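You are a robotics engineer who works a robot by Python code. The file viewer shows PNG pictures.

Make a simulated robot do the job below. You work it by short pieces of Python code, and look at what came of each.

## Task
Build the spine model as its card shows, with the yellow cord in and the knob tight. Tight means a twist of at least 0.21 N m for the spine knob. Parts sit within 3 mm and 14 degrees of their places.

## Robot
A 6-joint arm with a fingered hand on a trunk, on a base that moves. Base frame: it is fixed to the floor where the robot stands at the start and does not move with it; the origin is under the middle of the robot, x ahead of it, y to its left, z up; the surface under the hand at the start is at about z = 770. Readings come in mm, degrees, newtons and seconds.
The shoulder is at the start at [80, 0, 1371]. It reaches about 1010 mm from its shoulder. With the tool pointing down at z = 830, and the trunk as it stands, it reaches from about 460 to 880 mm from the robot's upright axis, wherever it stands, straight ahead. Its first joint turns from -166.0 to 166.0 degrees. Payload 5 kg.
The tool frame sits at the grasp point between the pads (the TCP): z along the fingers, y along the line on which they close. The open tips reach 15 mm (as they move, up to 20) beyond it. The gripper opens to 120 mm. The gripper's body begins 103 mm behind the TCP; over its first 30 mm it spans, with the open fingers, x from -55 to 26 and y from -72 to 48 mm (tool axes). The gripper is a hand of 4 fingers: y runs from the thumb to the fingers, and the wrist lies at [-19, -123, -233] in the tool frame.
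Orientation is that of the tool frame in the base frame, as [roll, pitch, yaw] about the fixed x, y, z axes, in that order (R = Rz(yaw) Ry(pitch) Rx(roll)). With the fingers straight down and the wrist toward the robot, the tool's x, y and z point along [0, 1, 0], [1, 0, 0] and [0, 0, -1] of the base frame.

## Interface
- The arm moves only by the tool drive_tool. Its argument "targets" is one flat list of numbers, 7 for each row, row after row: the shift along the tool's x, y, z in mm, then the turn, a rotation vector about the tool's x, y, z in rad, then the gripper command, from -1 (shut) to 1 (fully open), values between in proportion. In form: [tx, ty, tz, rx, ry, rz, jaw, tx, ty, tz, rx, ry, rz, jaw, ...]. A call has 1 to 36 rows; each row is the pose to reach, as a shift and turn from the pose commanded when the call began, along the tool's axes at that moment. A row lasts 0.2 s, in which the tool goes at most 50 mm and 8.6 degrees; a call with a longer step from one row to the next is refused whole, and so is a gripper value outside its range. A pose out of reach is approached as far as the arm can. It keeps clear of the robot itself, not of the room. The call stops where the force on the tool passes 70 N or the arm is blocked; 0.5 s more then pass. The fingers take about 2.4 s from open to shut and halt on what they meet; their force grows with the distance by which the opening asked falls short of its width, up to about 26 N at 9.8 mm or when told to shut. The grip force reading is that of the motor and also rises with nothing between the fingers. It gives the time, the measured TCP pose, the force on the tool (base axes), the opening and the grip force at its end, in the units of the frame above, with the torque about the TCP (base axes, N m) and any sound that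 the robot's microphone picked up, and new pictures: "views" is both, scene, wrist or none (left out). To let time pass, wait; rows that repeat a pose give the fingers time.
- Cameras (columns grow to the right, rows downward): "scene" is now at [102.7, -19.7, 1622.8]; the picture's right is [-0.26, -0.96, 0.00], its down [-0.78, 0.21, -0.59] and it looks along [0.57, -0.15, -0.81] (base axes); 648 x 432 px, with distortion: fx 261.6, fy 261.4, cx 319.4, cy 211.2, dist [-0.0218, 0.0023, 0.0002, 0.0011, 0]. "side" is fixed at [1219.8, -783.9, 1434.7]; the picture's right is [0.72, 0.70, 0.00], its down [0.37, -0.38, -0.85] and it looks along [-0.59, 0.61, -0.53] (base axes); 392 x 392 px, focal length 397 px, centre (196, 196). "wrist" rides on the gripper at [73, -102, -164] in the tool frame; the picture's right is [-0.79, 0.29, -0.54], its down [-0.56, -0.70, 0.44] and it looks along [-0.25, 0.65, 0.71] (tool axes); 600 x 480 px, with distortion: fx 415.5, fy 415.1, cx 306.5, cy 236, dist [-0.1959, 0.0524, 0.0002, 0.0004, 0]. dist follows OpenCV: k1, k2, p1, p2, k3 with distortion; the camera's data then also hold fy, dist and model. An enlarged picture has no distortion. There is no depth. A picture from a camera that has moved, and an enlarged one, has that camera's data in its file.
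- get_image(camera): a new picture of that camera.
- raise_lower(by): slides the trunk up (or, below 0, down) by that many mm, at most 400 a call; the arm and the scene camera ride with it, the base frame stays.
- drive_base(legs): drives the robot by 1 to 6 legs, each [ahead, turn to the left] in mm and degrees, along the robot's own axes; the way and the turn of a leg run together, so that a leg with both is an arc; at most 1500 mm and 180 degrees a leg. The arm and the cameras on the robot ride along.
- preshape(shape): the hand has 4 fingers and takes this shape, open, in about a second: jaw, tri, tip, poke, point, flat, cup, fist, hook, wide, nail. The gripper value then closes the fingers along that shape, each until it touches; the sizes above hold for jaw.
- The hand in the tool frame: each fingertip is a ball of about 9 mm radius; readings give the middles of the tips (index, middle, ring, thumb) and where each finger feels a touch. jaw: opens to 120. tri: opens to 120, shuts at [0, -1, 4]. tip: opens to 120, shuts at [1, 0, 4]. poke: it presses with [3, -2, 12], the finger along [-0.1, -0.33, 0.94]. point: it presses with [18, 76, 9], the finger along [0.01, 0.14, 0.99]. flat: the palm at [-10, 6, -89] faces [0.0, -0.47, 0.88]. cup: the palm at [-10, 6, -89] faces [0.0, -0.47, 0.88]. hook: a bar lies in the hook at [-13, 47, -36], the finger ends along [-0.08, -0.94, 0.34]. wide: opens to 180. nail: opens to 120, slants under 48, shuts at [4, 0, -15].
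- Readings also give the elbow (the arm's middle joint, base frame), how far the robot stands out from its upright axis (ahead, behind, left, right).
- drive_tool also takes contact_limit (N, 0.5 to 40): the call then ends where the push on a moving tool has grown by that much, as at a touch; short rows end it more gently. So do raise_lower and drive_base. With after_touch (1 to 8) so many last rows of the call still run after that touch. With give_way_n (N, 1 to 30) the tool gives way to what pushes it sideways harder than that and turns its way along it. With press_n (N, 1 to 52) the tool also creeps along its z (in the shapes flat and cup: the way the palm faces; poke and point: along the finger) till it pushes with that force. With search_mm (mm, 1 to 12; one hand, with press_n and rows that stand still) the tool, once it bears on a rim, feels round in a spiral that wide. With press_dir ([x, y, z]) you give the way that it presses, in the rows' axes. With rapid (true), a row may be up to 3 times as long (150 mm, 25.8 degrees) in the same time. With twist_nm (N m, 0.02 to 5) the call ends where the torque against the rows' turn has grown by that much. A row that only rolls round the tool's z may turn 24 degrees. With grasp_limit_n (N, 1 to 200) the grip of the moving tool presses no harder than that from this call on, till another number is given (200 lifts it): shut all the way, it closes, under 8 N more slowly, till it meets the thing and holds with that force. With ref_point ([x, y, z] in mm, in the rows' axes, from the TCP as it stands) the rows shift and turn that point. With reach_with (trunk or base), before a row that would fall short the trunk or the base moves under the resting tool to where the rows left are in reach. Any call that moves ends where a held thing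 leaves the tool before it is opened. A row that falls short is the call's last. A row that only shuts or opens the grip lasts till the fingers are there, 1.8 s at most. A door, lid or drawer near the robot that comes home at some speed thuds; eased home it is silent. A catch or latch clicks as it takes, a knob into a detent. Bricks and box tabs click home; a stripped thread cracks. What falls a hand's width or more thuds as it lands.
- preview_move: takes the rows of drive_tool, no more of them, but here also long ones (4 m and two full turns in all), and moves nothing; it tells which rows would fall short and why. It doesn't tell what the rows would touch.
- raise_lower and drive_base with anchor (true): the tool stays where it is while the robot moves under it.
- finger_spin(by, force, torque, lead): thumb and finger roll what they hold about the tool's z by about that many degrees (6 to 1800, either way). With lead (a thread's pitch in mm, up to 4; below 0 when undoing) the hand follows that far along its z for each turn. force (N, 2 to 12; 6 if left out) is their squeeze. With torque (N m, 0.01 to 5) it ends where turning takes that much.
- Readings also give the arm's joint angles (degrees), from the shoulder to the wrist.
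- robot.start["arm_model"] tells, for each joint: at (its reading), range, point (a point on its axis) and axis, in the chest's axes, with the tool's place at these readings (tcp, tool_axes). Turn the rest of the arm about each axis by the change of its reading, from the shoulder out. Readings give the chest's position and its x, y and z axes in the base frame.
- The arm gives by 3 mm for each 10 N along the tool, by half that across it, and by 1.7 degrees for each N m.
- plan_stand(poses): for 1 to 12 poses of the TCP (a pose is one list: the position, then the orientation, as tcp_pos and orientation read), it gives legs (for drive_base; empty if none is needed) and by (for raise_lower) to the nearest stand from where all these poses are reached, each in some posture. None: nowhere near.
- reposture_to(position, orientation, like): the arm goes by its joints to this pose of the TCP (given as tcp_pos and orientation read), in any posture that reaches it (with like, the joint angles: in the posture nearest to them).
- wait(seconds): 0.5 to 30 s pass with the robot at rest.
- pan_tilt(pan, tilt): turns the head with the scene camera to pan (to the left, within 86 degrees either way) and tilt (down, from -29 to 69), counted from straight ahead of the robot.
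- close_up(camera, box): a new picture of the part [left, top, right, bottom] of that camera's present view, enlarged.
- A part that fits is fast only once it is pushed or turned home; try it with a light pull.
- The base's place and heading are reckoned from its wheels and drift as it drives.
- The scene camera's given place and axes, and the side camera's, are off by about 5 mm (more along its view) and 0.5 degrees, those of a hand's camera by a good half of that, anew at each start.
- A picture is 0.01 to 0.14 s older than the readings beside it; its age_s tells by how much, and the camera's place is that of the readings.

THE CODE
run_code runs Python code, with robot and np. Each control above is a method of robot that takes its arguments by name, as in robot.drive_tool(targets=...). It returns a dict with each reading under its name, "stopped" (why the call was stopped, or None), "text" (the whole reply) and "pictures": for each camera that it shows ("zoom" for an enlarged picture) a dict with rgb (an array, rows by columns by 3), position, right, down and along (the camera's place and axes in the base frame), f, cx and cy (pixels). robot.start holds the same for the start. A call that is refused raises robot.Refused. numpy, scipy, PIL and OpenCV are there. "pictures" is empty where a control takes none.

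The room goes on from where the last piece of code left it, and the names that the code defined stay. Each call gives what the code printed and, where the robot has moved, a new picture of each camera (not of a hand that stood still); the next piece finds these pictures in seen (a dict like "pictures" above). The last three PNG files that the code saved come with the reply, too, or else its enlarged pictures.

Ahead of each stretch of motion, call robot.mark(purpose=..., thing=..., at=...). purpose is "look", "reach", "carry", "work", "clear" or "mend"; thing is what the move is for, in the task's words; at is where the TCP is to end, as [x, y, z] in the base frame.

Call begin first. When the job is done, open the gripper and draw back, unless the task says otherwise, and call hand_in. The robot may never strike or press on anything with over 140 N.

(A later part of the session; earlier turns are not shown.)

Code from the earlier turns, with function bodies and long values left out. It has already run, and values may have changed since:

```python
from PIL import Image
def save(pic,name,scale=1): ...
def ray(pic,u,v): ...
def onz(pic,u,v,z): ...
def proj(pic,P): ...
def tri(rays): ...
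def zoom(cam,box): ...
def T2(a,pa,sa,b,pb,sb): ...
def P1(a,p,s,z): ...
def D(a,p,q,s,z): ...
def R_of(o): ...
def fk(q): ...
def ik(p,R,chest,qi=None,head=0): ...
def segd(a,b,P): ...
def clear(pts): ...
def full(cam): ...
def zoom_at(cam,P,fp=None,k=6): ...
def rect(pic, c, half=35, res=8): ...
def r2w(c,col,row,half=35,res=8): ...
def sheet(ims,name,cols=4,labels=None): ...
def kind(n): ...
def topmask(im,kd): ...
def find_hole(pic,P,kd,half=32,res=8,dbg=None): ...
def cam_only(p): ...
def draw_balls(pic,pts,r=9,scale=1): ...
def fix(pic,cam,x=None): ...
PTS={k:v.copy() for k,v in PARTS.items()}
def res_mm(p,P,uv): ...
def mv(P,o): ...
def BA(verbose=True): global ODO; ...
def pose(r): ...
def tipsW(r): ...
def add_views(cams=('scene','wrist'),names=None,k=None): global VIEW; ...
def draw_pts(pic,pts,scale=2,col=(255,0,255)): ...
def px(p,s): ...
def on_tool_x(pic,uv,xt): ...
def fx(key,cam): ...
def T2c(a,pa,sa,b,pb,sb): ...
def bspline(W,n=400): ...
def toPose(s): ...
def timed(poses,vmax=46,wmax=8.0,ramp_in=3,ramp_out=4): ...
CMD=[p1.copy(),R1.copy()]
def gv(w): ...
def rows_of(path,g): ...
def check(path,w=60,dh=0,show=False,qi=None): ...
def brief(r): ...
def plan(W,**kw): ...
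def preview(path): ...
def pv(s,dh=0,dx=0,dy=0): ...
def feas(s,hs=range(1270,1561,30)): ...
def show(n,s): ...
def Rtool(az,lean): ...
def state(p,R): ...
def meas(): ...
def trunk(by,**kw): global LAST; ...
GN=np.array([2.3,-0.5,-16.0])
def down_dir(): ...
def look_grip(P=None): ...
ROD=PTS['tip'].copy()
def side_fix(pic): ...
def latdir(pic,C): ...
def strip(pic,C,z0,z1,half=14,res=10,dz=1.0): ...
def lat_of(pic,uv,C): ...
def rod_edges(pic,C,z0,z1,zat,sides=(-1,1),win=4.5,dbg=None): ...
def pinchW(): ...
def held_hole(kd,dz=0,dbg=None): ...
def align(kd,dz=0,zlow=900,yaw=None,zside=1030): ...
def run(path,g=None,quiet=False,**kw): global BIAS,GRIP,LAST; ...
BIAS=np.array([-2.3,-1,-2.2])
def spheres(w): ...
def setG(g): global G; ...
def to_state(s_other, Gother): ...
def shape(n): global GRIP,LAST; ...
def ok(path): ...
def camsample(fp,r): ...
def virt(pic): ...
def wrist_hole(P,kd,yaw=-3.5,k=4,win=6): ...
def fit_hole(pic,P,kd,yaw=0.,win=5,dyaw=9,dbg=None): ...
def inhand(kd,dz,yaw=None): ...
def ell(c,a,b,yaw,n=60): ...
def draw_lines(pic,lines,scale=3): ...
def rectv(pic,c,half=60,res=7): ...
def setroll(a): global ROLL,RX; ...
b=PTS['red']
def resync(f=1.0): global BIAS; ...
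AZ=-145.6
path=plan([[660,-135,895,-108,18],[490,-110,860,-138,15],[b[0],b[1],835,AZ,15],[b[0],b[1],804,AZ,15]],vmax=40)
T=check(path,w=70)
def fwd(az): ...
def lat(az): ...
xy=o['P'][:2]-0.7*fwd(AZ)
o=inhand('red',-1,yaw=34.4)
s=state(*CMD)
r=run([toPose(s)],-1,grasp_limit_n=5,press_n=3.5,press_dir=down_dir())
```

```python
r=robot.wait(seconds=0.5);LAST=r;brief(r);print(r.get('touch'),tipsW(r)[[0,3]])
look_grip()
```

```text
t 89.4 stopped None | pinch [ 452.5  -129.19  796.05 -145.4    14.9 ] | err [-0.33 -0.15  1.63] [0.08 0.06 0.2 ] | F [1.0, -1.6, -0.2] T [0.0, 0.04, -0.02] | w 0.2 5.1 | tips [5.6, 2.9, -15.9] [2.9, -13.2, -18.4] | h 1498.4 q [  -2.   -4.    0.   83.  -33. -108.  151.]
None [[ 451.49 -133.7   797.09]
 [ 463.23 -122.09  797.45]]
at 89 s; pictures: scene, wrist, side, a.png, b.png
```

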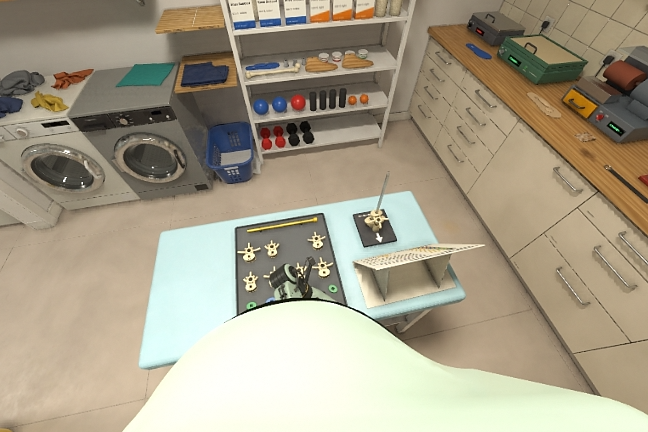

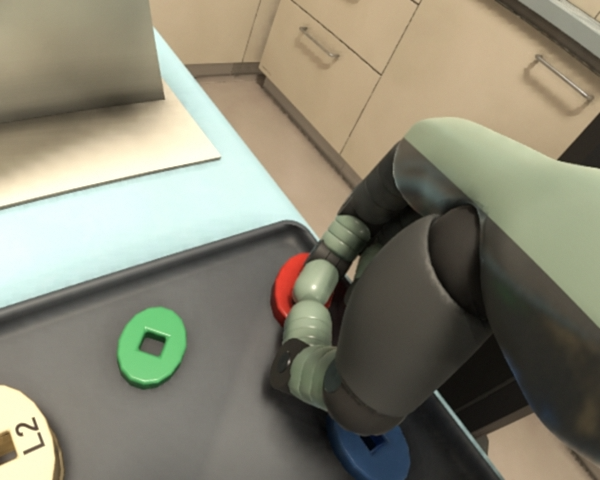

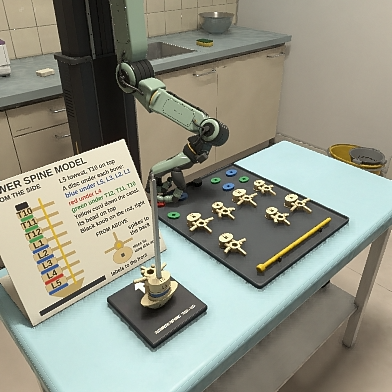

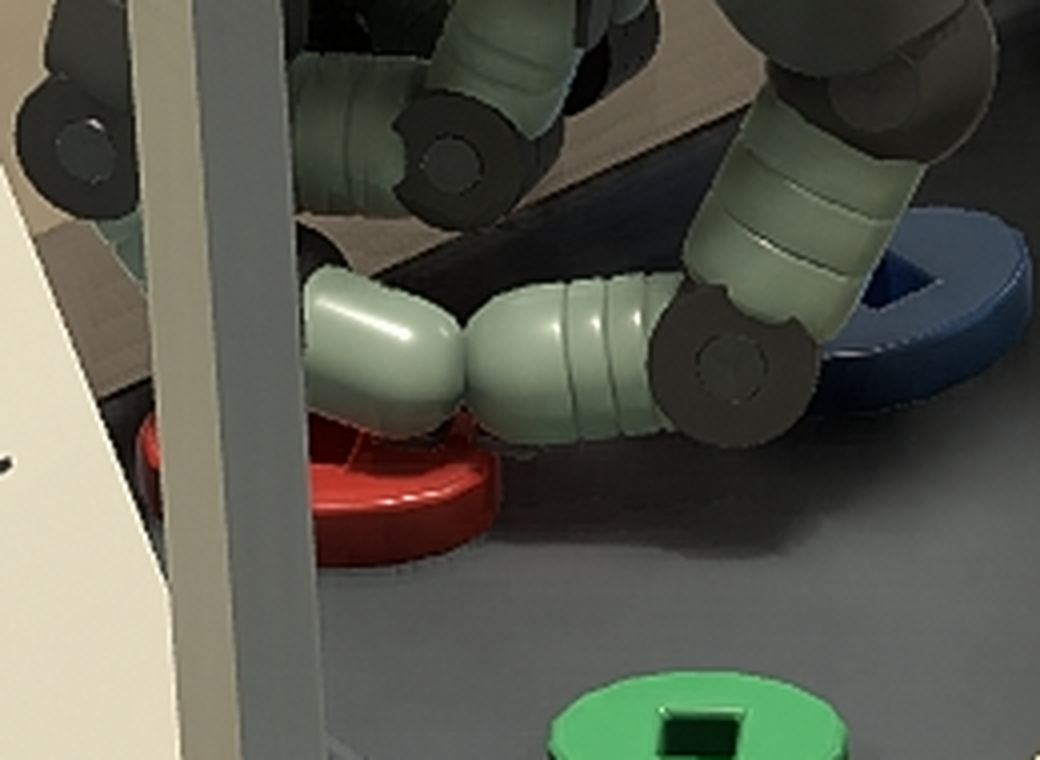

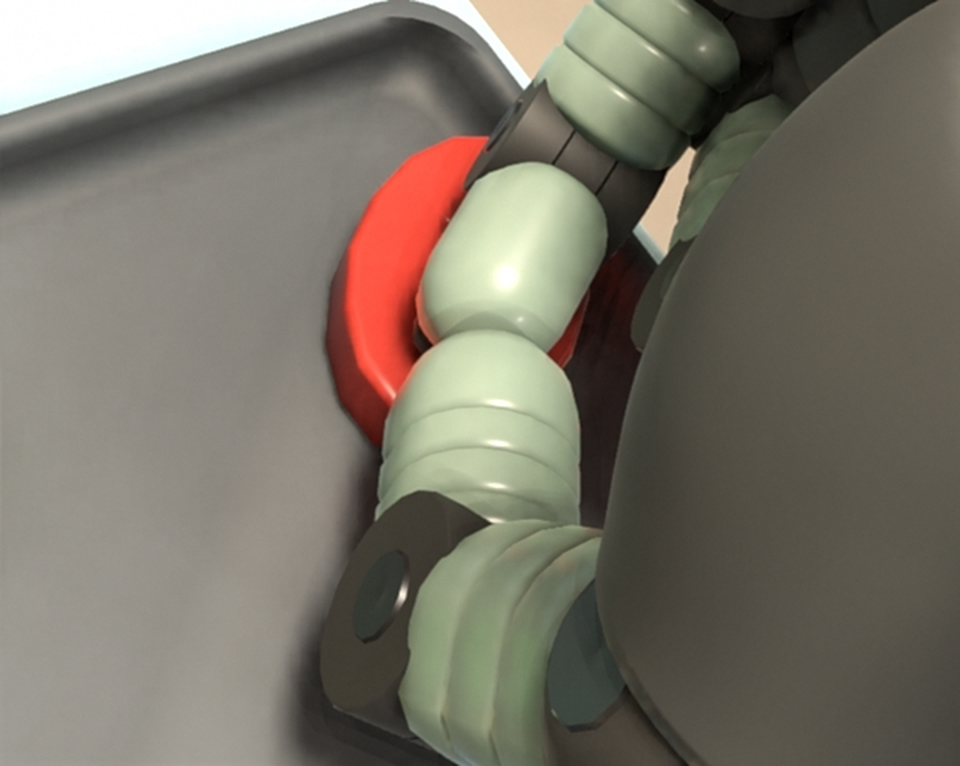

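```python
robot.mark(purpose='mend',thing='red disc under L4',at=[478.,-118.,795.])
BIAS=0.5*(BIAS+np.array([-.3,-.2,1.6]));CMD[0]=CMD[0]+[0,0,1.5];BIAS[2]=0
s=state(*CMD)
path=plan([s+[-4,0,14,0,0],np.r_[438,-131,828,AZ,15]],vmax=10,ramp_in=1,ramp_out=1)
ok(path);r=run(path)
r=robot.preshape(shape='poke');LAST=r;GRIP=1.0;print(r['fingertips'],tipsW(r))
o=wrist_hole(np.array([442,-137,788.3]),'red',yaw=34.4,win=8);print(o['P'],o['yaw'],o['size']);Image.fromarray(o['img']).save('c.png')
look_grip()
```

```text
t 90.9 stopped None | pinch [ 437.89 -129.63  828.36 -145.37   14.8 ] | err [-0.11  1.43  0.35] [0.22 0.03 0.23] | F [0.4, -0.1, 0.0] T [0.02, -0.04, -0.01] | w 0.2 5.2 | tips [6.2, 3.7, -15.5] [1.9, -11.3, -17.2] | h 1498.4 q [  -2.   -7.    0.   92.  -34. -113.  147.]
[[4.1, 3.3, 4.2], [-11.7, -4.0, -52.2], [-33.1, -7.8, -58.7], [11.6, -1.1, -46.9]] [[ 437.21 -138.56  809.49]
 [ 430.46 -107.31  859.11]
 [ 421.4   -86.52  859.54]
 [ 441.22 -128.82  860.24]]
[ 443.21 -141.26  788.3 ] 28.607228174228805 [10.9 10.5]
at 92 s; pictures: scene, wrist, side, c.png, a.png, b.png
```

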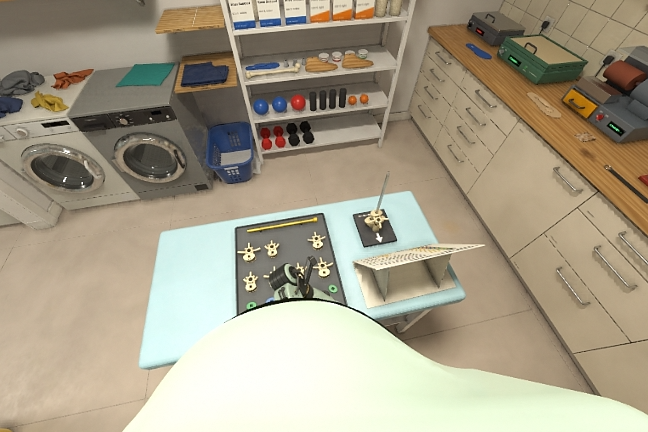

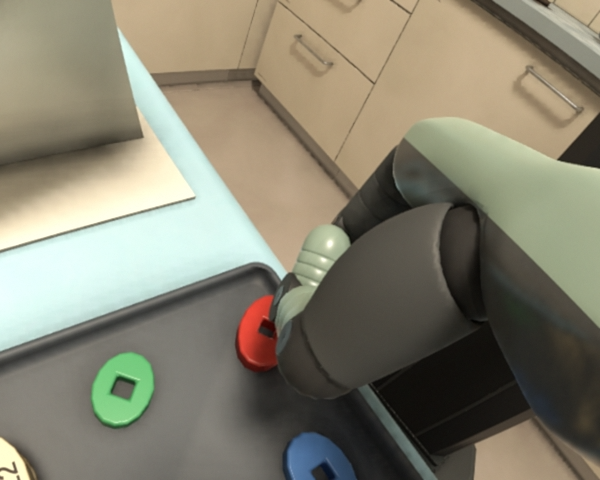

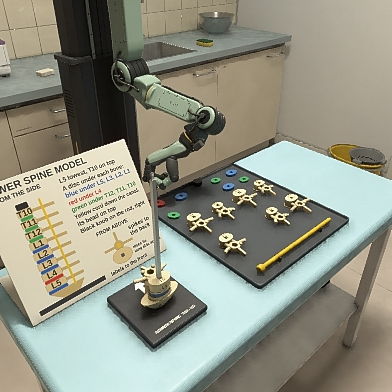

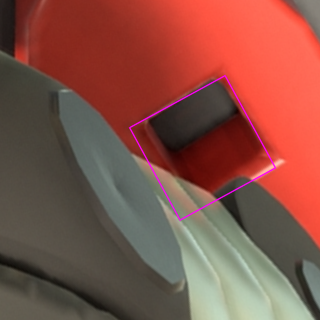

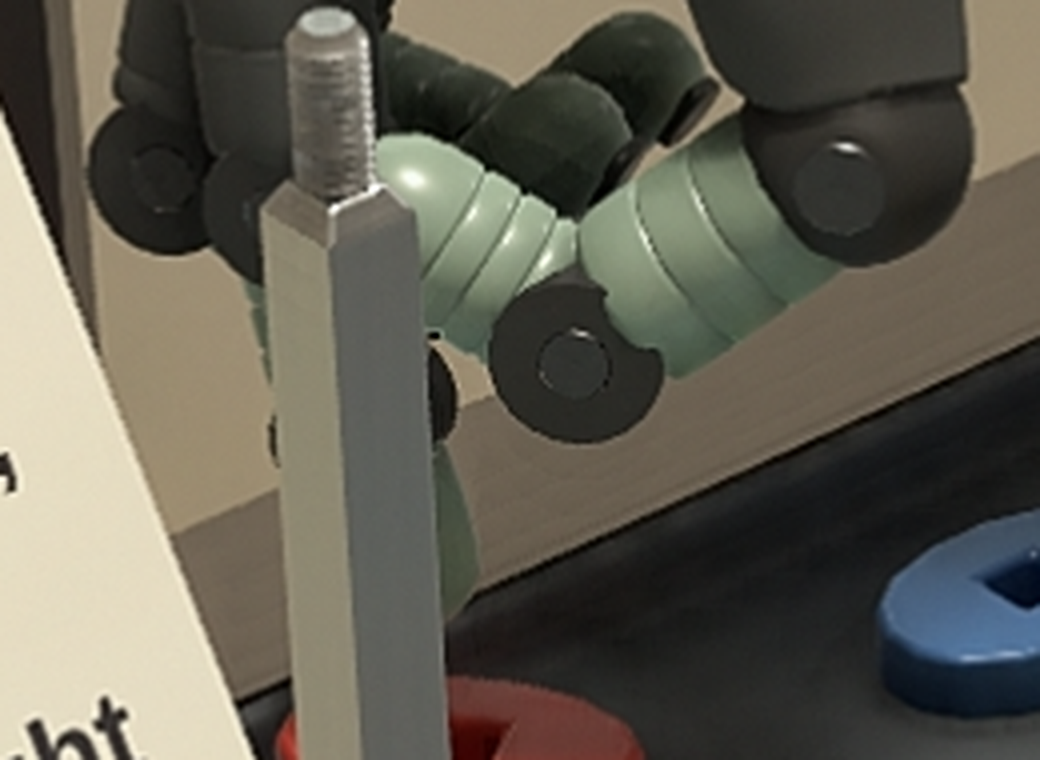

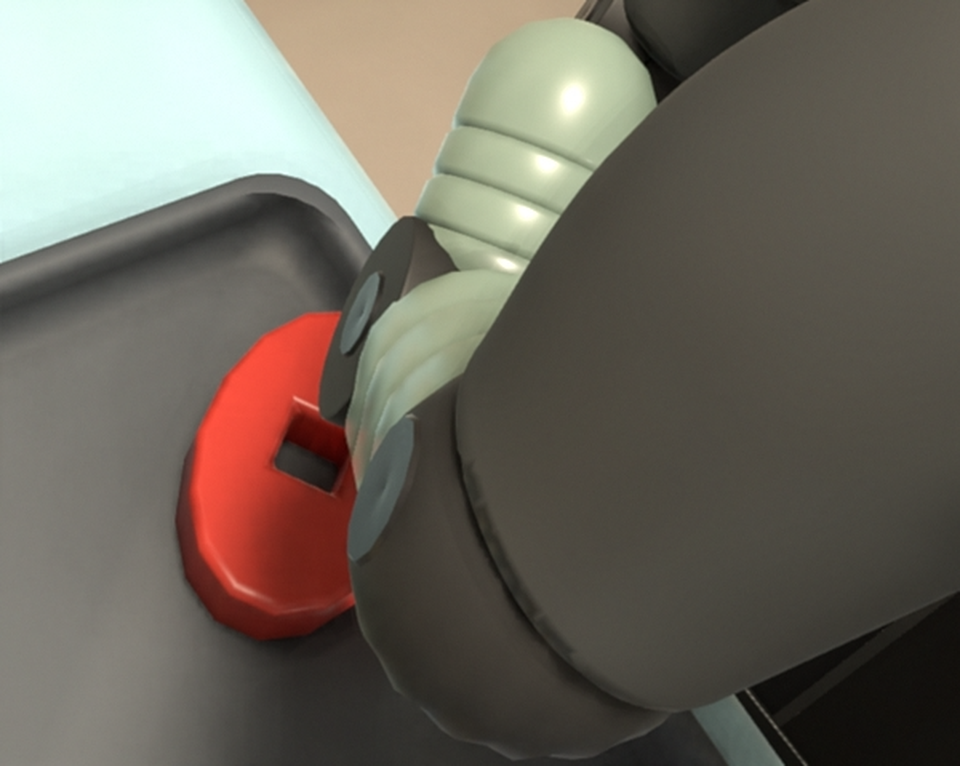

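```python
setG(np.array([4.0,2.8,4.0]));s=state(*CMD);print(s)
xy=o['P'][:2]-0.7*fwd(AZ)
r=run([toPose(np.r_[(xy+s[:2])/2,806,AZ,15])]+[toPose(np.r_[xy,z,AZ,15]) for z in [802,799,797.5,796,795,794,793,792,791]],contact_limit=2.0);print(r.get('touch'),tipsW(r)[0])
if r['stopped']:
    s=state(*CMD);tg=np.r_[483,-119,s[2],AZ+10,15]
    path=[toPose(s+(tg-s)*f) for f in [0,.05,.13,.24,.36,.48,.6,.72,.84,.93,1]]
    r=run(path,press_n=3,press_dir=down_dir());print(r.get('touch'))
    z=side_fix(zoom_at('side',np.array([480,-119,790.]),k=6));save(z,'a.png',2.5)
```

```text
[ 437.65 -139.39  809.47 -145.6    15.  ]
t 94.4 stopped stopped in row 7: the force on the tool changed by as much as was asked; the commanded pose now lies on the row's line, as far along as the tool got | pinch [ 443.06 -140.06  798.01 -145.4    14.9 ] | err [0.22 0.62 0.21] [0.08 0.06 0.2 ] | F [-0.6, 0.1, 3.4] T [0.0, 0.04, 0.01] | w 0.2 0.0 | tips [3.0, 4.4, 4.7] [7.9, -4.6, -49.8] | h 1498.4 q [  -2.   -6.    0.   88.  -34. -111.  148.]
[[-4.5, 6.9, 12.5], None, None, None] [ 441.23 -140.32  797.22]
t 97.0 stopped None | pinch [ 482.1  -118.76  792.33 -135.88   14.9 ] | err [-0.86  0.25 -5.49] [-0.13  0.28 -0.28] | F [-0.6, 0.0, -1.1] T [0.03, -0.01, -0.01] | w 0.2 0.0 | tips [4.0, 1.6, 4.2] [7.9, -4.6, -49.8] | h 1498.4 q [  -7.   -3.    0.   85.  -36. -108.  145.]
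None
at 97 s; pictures: scene, wrist, side, a.png
```

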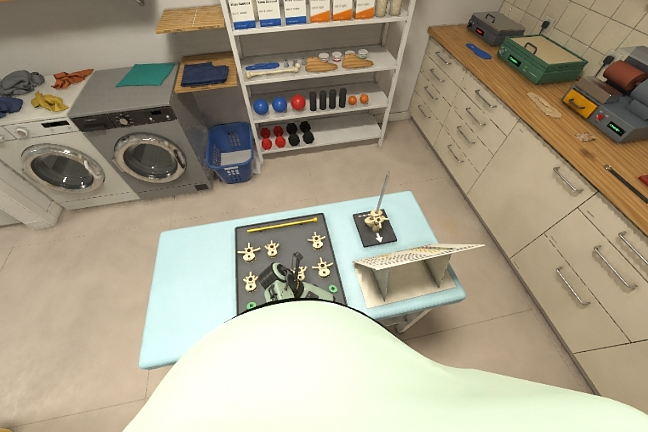

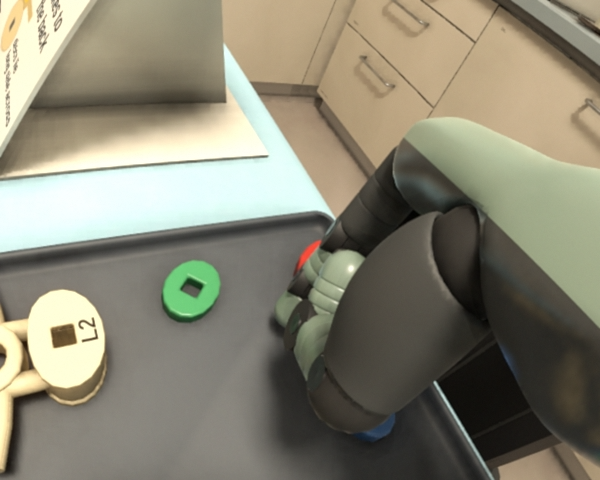

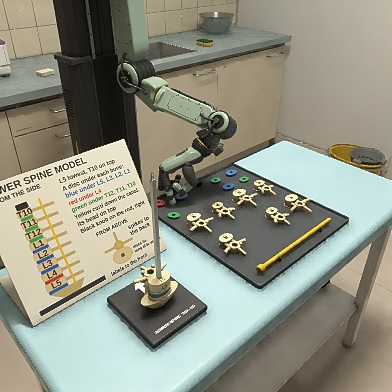

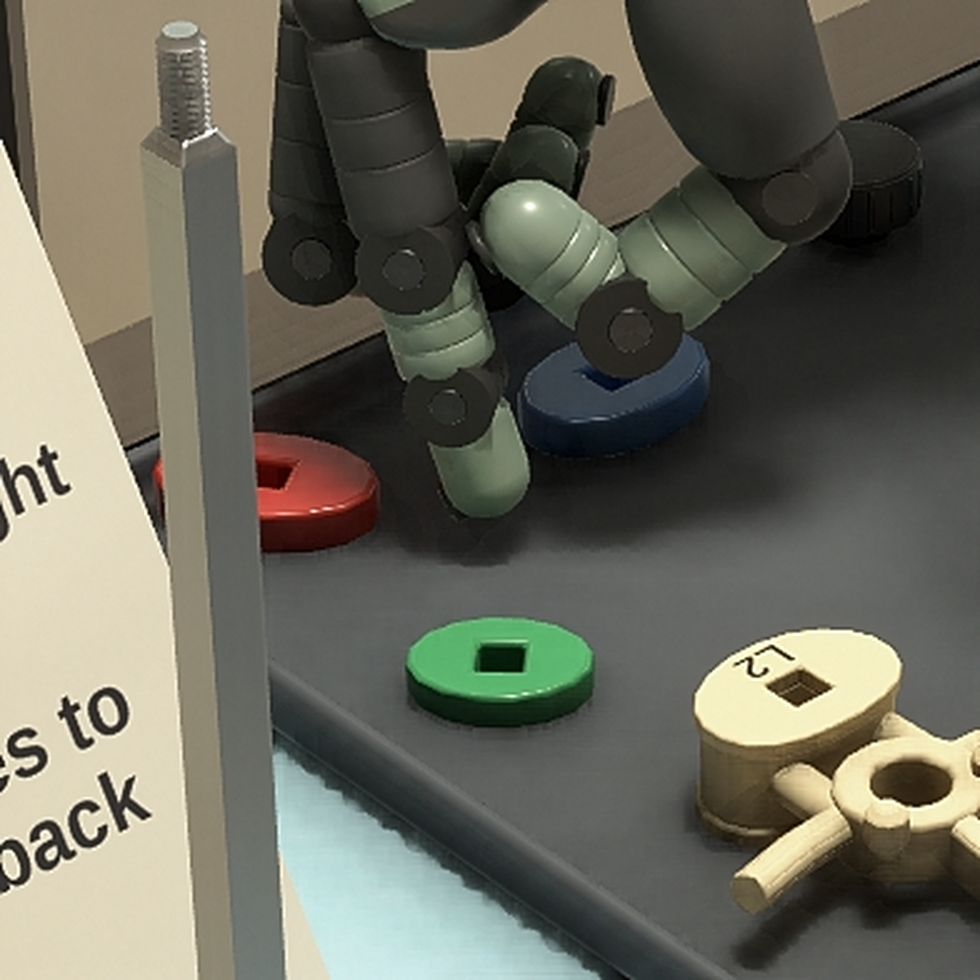

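```python
CMD[0]=CMD[0]+[0,0,-5.3];BIAS=np.array([-.3,.3,0])
z=side_fix(zoom_at('side',np.array([445,-140,788.]),k=6));save(z,'b.png',2)
setroll(25);AZ=-112.
s=state(*CMD);print(s)
path=plan([s+[-3,-2,18,0,0],np.r_[455,-134,815,-120,5],np.r_[443,-141,812,AZ,0],np.r_[443,-141,805,AZ,0]],vmax=18,ramp_in=1,ramp_out=2)
T=check(path+[toPose(np.r_[443,-141,793,AZ,0]),toPose(np.r_[483,-119,793,AZ,0])],w=0,show=True)
if ok(path+[toPose(np.r_[443,-141,793,AZ,0]),toPose(np.r_[483,-119,793,AZ,0])]):
    r=run(path);print(tipsW(r)[0]);look_grip()
```

```text
[ 483.   -119.    792.51 -130.22   15.92]
[ 480. -121.  801.] [  -7.   -3.   86.  -38. -110.  143.] [   0.   86. -110.  285.  114.  356.  789.]
[ 469. -127.  811.] [  -8.   -5.   87.  -41. -111.  136.] [   0.   87. -111.  288.  116.  364.  798.]
[ 458. -132.  813.] [  -9.   -6.   88.  -45. -111.  129.] [   0.   88. -111.  291.  110.  374.  800.]
[ 449. -138.  812.] [ -10.   -7.   87.  -48. -111.  123.] [   0.   87. -111.  296.  104.  380.  798.]
[ 444. -140.  809.] [ -11.   -6.   84.  -51. -111.  120.] [   0.   84. -111.  301.  100.  379.  795.]
[ 443. -141.  805.] [ -12.   -5.   81.  -52. -111.  121.] [   0.   81. -111.  304.   99.  378.  790.]
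[ 443. -141.  793.] [ -12.   -5.   78.  -51. -110.  122.] [   0.   78. -110.  305.   96.  378.  778.]
[ 483. -119.  793.] [ -14.    2.   71.  -50. -111.  124.] [   0.   71. -111.  311.  118.  362.  778.]
rows 8 ikerr 0.0 j4min 71 j6min -111 armaxis-card 285 hand-card 96 hand-rod 356 lowest 778
t 98.7 stopped None | pinch [ 443.82 -140.7   806.62 -112.     -0.3 ] | err [0.82 0.28 1.66] [ 0.39  0.17 -0.  ] | F [-0.4, -0.1, -0.2] T [0.01, -0.02, 0.01] | w 0.2 0.1 | tips [4.0, 1.6, 4.2] [7.9, -4.6, -49.8] | h 1499.2 q [ -12.   -5.    0.   81.  -52. -111.  120.]
[ 444.19 -139.77  805.93]
at 99 s; pictures: scene, wrist, side, a.png, b.png
```

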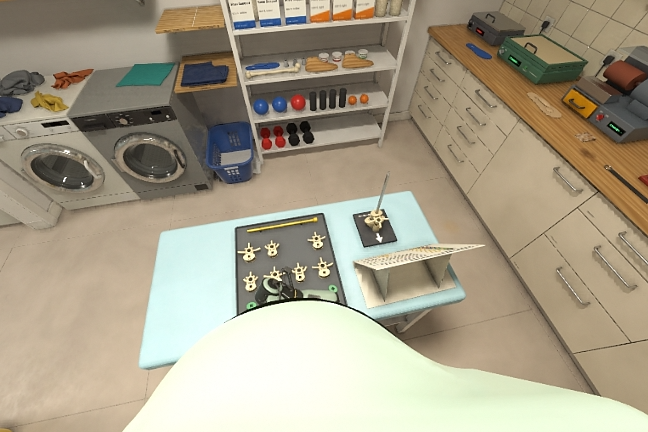

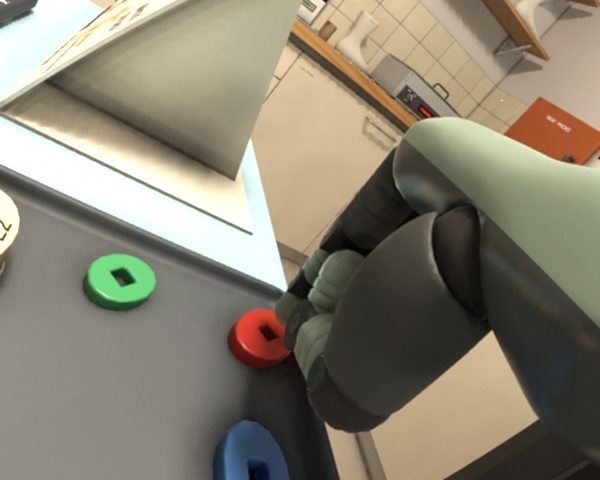

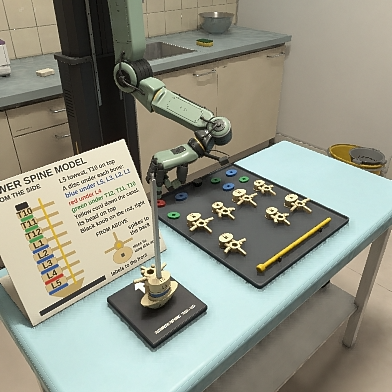

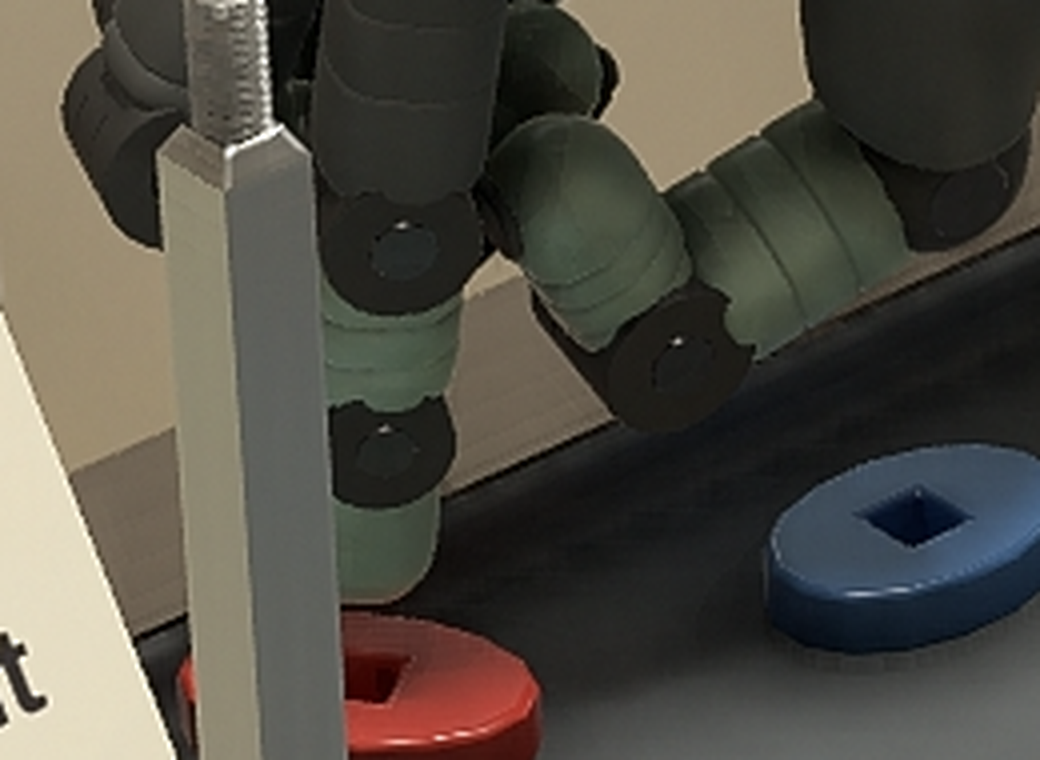

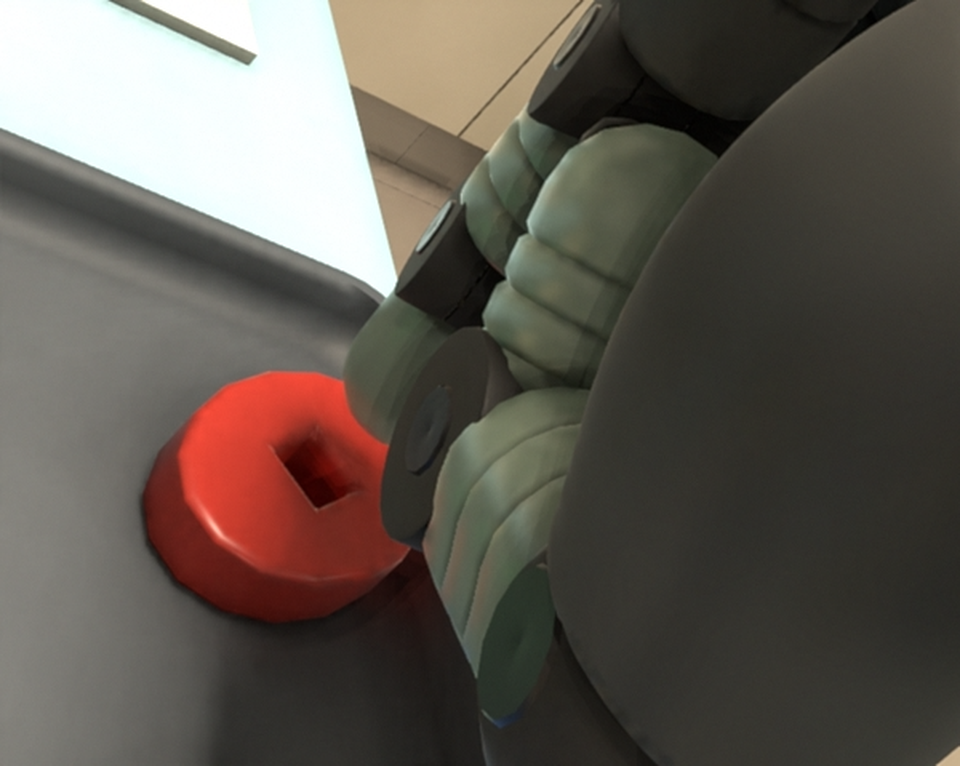

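```python
o=wrist_hole(np.array([443,-141,787.2]),'red',yaw=30,win=6);print(o['P'],o['yaw'],o['size'])
xy=0.5*(o['P'][:2]-0.7*fwd(AZ))+0.5*np.array([442.8,-141.]);xy=xy-np.array([0.4,1.0]);print(xy)
r=run([toPose(np.r_[xy,z,AZ,0]) for z in [801,798,796,794.5,793.5,792.5,791.5,790.5,789.5]],contact_limit=2.5);print(r.get('touch'),r['fingertips'][0],tipsW(r)[0])
if r['stopped']:
    s=state(*CMD);tg=np.r_[484,-120,s[2],AZ+10,0]
    path=[toPose(s+(tg-s)*f) for f in [0,.05,.13,.24,.36,.48,.6,.72,.84,.93,1]]
    r=run(path,press_n=3.5,press_dir=down_dir());print(r.get('touch'))
    z=side_fix(zoom_at('side',np.array([480,-119,790.]),k=6));save(z,'a.png',2.5)
```

```text
[ 445.59 -137.68  787.2 ] 30.97338437947534 [10. 11.]
[ 443.47 -140.21]
t 100.7 stopped stopped in row 8: the force on the tool changed by as much as was asked; the commanded pose now lies on the row's line, as far along as the tool got | pinch [ 442.91 -140.11  794.72 -112.1    -0.3 ] | err [-0.55  0.09  0.99] [ 0.39  0.17 -0.1 ] | F [-0.3, 0.2, 1.9] T [0.0, -0.01, -0.02] | w 0.2 0.0 | tips [3.9, -0.6, 4.5] [7.9, -4.6, -49.8] | h 1500.3 q [ -12.   -5.    0.   78.  -51. -110.  122.]
[[3.1, -4.1, 10.1], None, None, None] [3.9, -0.6, 4.5] [ 443.89 -137.4   792.84]
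t 103.4 stopped None | pinch [ 481.79 -120.08  793.64 -102.3    -0.3 ] | err [-2.17 -0.07 -0.11] [-0.03  0.31 -0.3 ] | F [-1.2, 0.0, 4.2] T [-0.05, 0.04, -0.02] | w 0.2 0.1 | tips [4.0, 1.0, 3.9] [7.9, -4.6, -49.8] | h 1500.3 q [ -17.   -3.    0.   76.  -53. -106.  119.]
[[4.0, 2.8, 12.9], None, None, None]
at 103 s; pictures: scene, wrist, side, a.png
```

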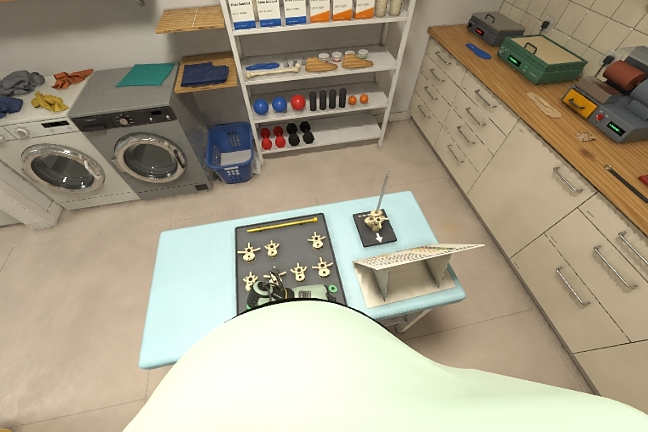

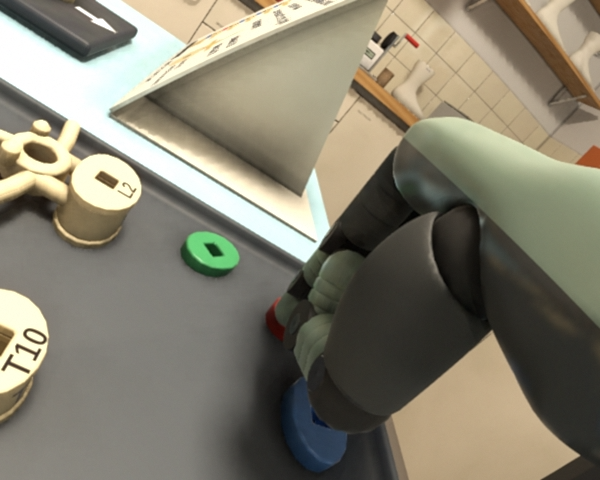

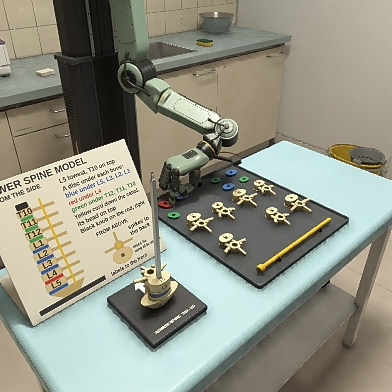

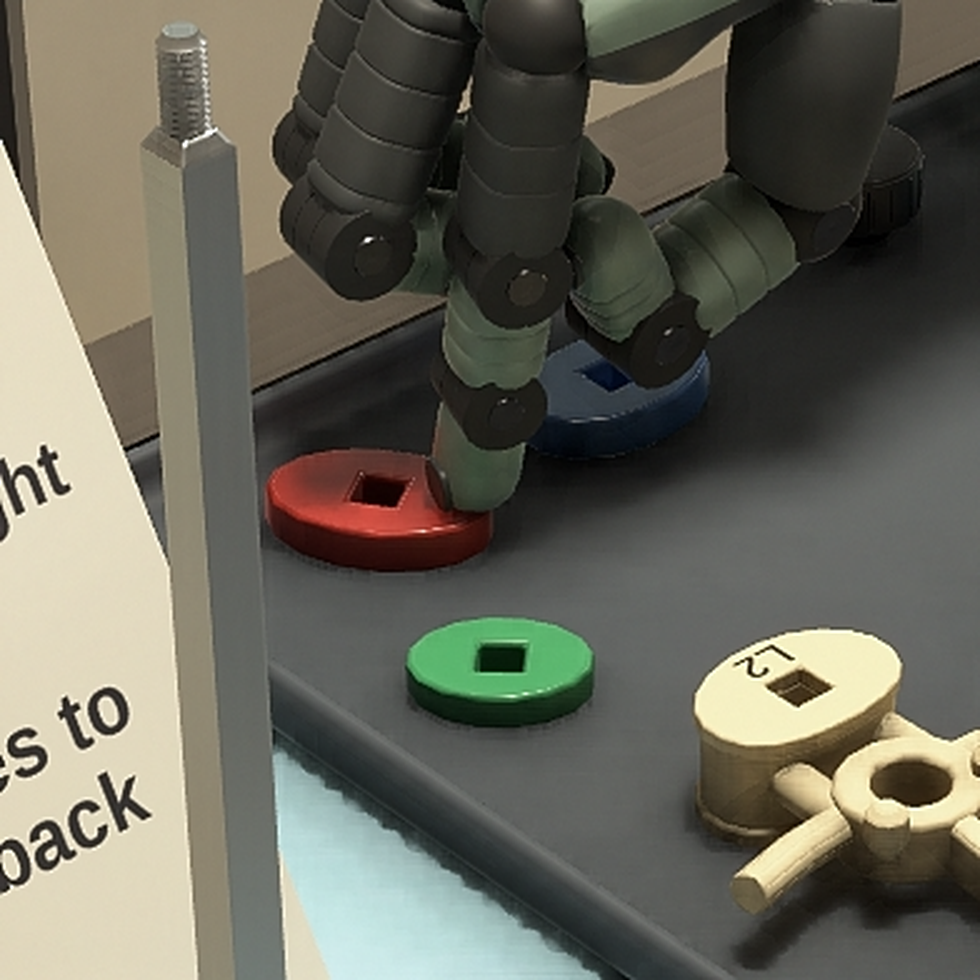

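```python
z=side_fix(zoom_at('side',np.array([465,-130,788.]),k=6));dbg=[]
o=fit_hole(z,np.array([465,-130,788.05]),'red',yaw=30,win=8,dyaw=15,dbg=dbg);print(o)
Image.fromarray(rectv(z,np.r_[o['P'][:2],788.05],half=50,res=8)).save('a.png')
dbg=[];o2=fit_hole(z,PTS['g1'],'green',yaw=41.5,dbg=dbg);print(o2['P']-PTS['g1'])
```

```text
{'P': array([ 463.1 , -127.57,  788.05]), 'yaw': np.float64(30.079846861573962), 'size': array([10. , 12.2]), 'uv': array([186.42, 195.95]), 'score': np.float64(0.003951675895827844)}
[-0.66  0.52  0.  ]
at 103 s; pictures: a.png
```

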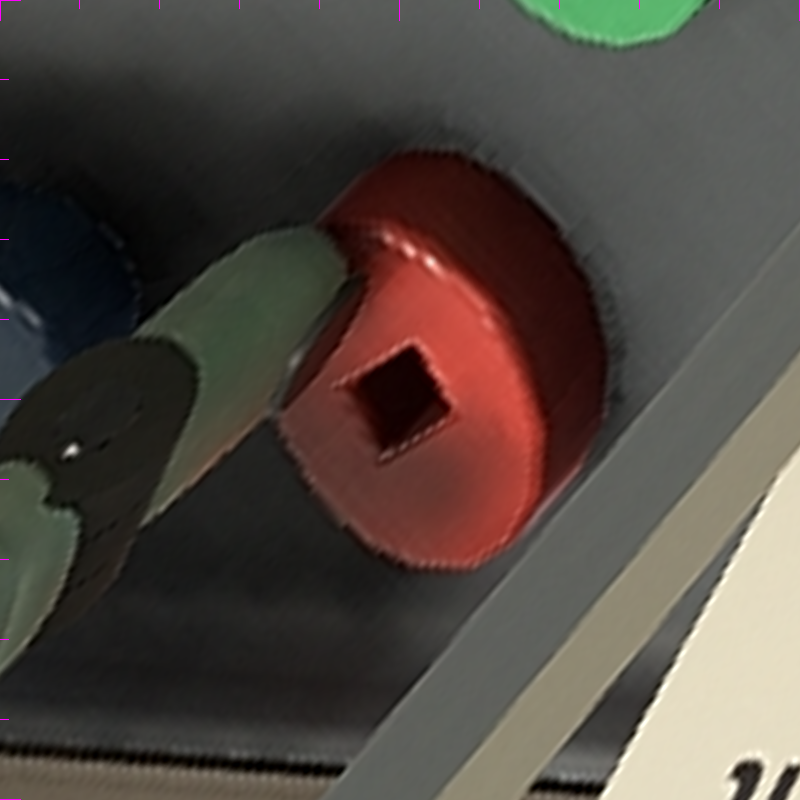

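```python
PTS['red']=np.array([463.6,-127.9,788.05]);b=PTS['red'];AZ=-147.
CMD[0]=CMD[0]+[0,0,-1.0];BIAS=np.array([-.5,0,.5])
setroll(3.5);s=state(*CMD)
e=to_state(np.r_[b[:2]+[2,-.5],828,AZ,15],GN)
path=plan([s+[0,0,14,0,0],e],vmax=18,ramp_in=1,ramp_out=2)
if ok(path):
    r=run(path);shape('nail')
    robot.mark(purpose='reach',thing='red disc under L4',at=[float(b[0]),float(b[1]),773.])
    path=[toPose(np.r_[b[:2]+[2,-.5],z,AZ,15]) for z in [827,825,822,818,813,808,804,802]]
    r=run(path,gv(47.5))
    o=wrist_hole(b+[0,0,.5-BIAS[2]],'red',yaw=30);print(o['P'],o['yaw'],o['size'],BIAS);Image.fromarray(o['img']).save('c.png')
    look_grip()
```

```text
t 105.7 stopped None | pinch [ 463.26 -137.02  809.74 -147.33   14.9 ] | err [-2.2  -0.5   0.39] [ 0.03  0.14 -0.33] | F [0.5, -0.6, 0.5] T [0.0, 0.0, 0.03] | w 0.2 0.0 | tips [4.3, -0.6, 4.6] [7.9, -4.6, -49.8] | h 1500.3 q [  -2.   -3.    0.   89.  -33. -113.  148.]
t 108.7 stopped None | pinch [ 464.65 -129.01  801.09 -147.23   14.9 ] | err [-1.   -0.6  -0.91] [ 0.03  0.14 -0.23] | F [-0.3, 0.3, -0.2] T [-0.01, 0.02, -0.02] | w 48.4 0.0 | tips [1.2, 33.2, -14.3] [1.9, -33.9, -15.1] | h 1500.3 q [  -2.   -2.    0.   83.  -32. -109.  151.]
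[ 468.28 -128.74  788.92] 31.324461459825116 [ 9.2 10.9] [-1.21 -0.48 -0.37]
at 109 s; pictures: scene, wrist, side, c.png, a.png, b.png
```

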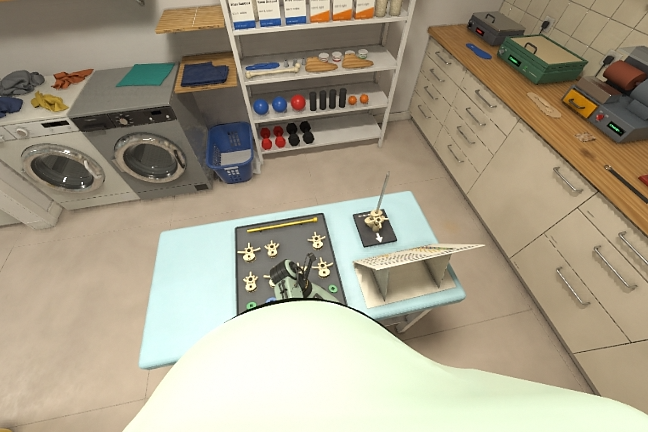

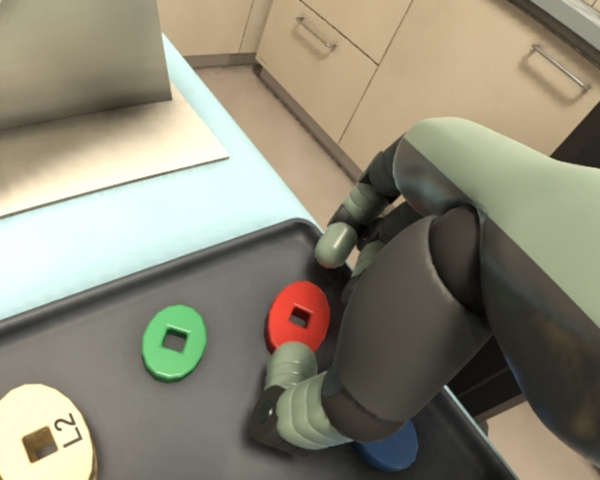

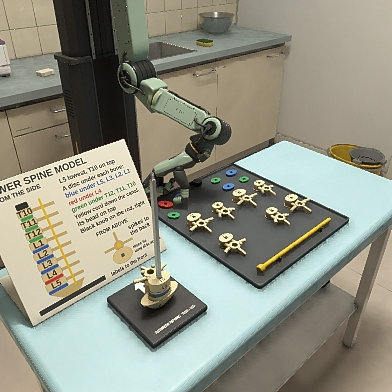

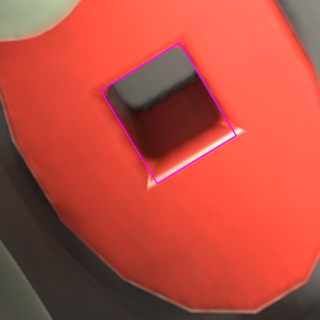

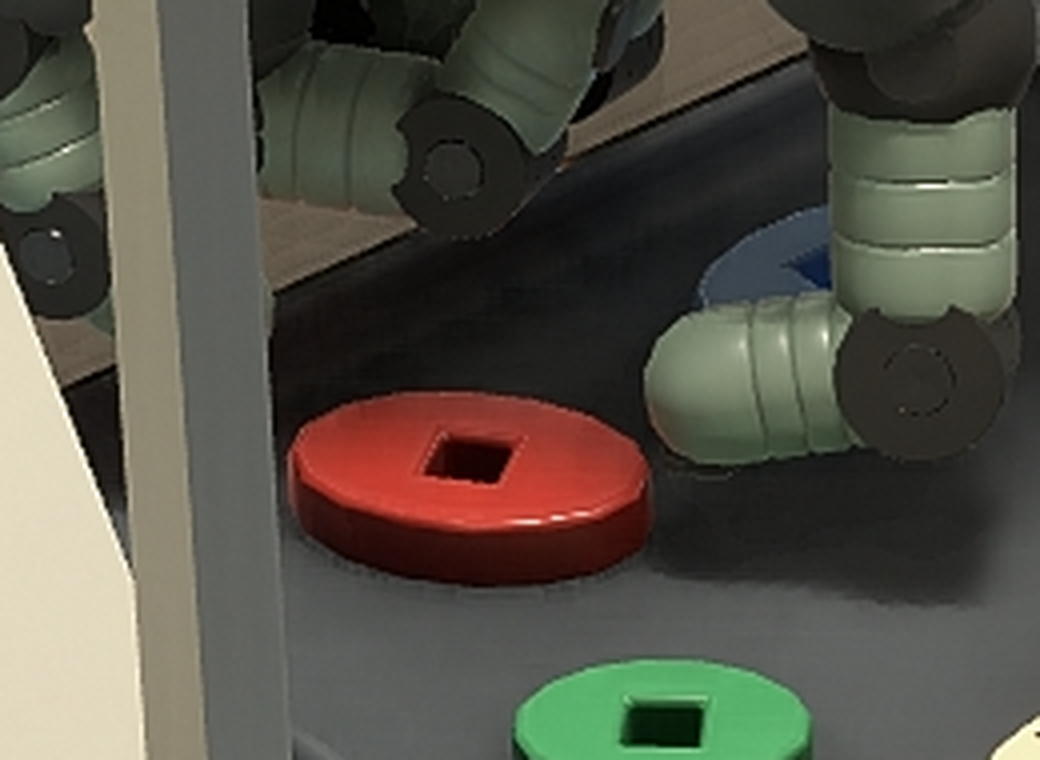

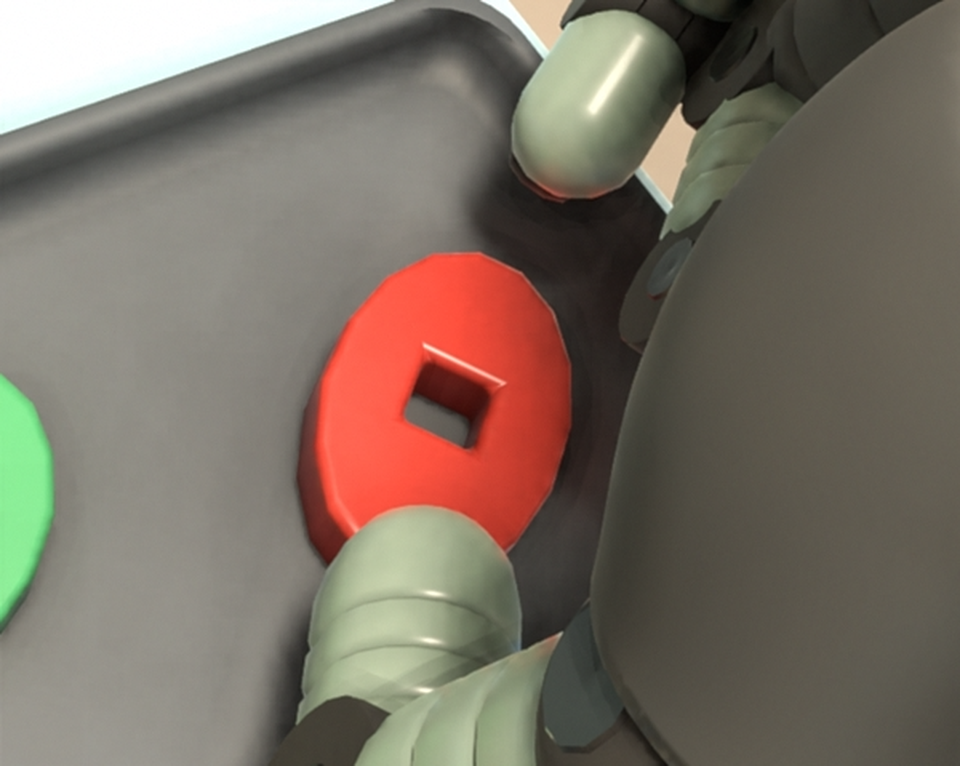

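```python
xy=o['P'][:2]-0.8*fwd(AZ)-0.3*lat(AZ)
r=run([toPose(np.r_[xy,z,AZ,15]) for z in [801,798,795,792.5,791,790,789,788,787,786,785]],contact_limit=2.5)
print(r.get('touch'),tipsW(r)[[0,3]])
look_grip()
```

```text
t 111.1 stopped stopped in row 10: the force on the tool changed by as much as was asked; the commanded pose now lies on the row's line, as far along as the tool got | pinch [ 467.46 -126.83  787.8  -147.23   14.8 ] | err [-0.69  1.11 -0.37] [ 0.12  0.19 -0.23] | F [-0.2, -0.3, 0.6] T [0.02, -0.02, -0.02] | w 48.6 0.1 | tips [1.2, 33.2, -14.3] [3.0, -33.7, -17.1] | h 1500.2 q [  -2.   -2.    0.   80.  -32. -107.  152.]
None [[ 438.47 -144.13  787.92]
 [ 495.88 -109.63  787.02]]
at 111 s; pictures: scene, wrist, side, a.png, b.png
```

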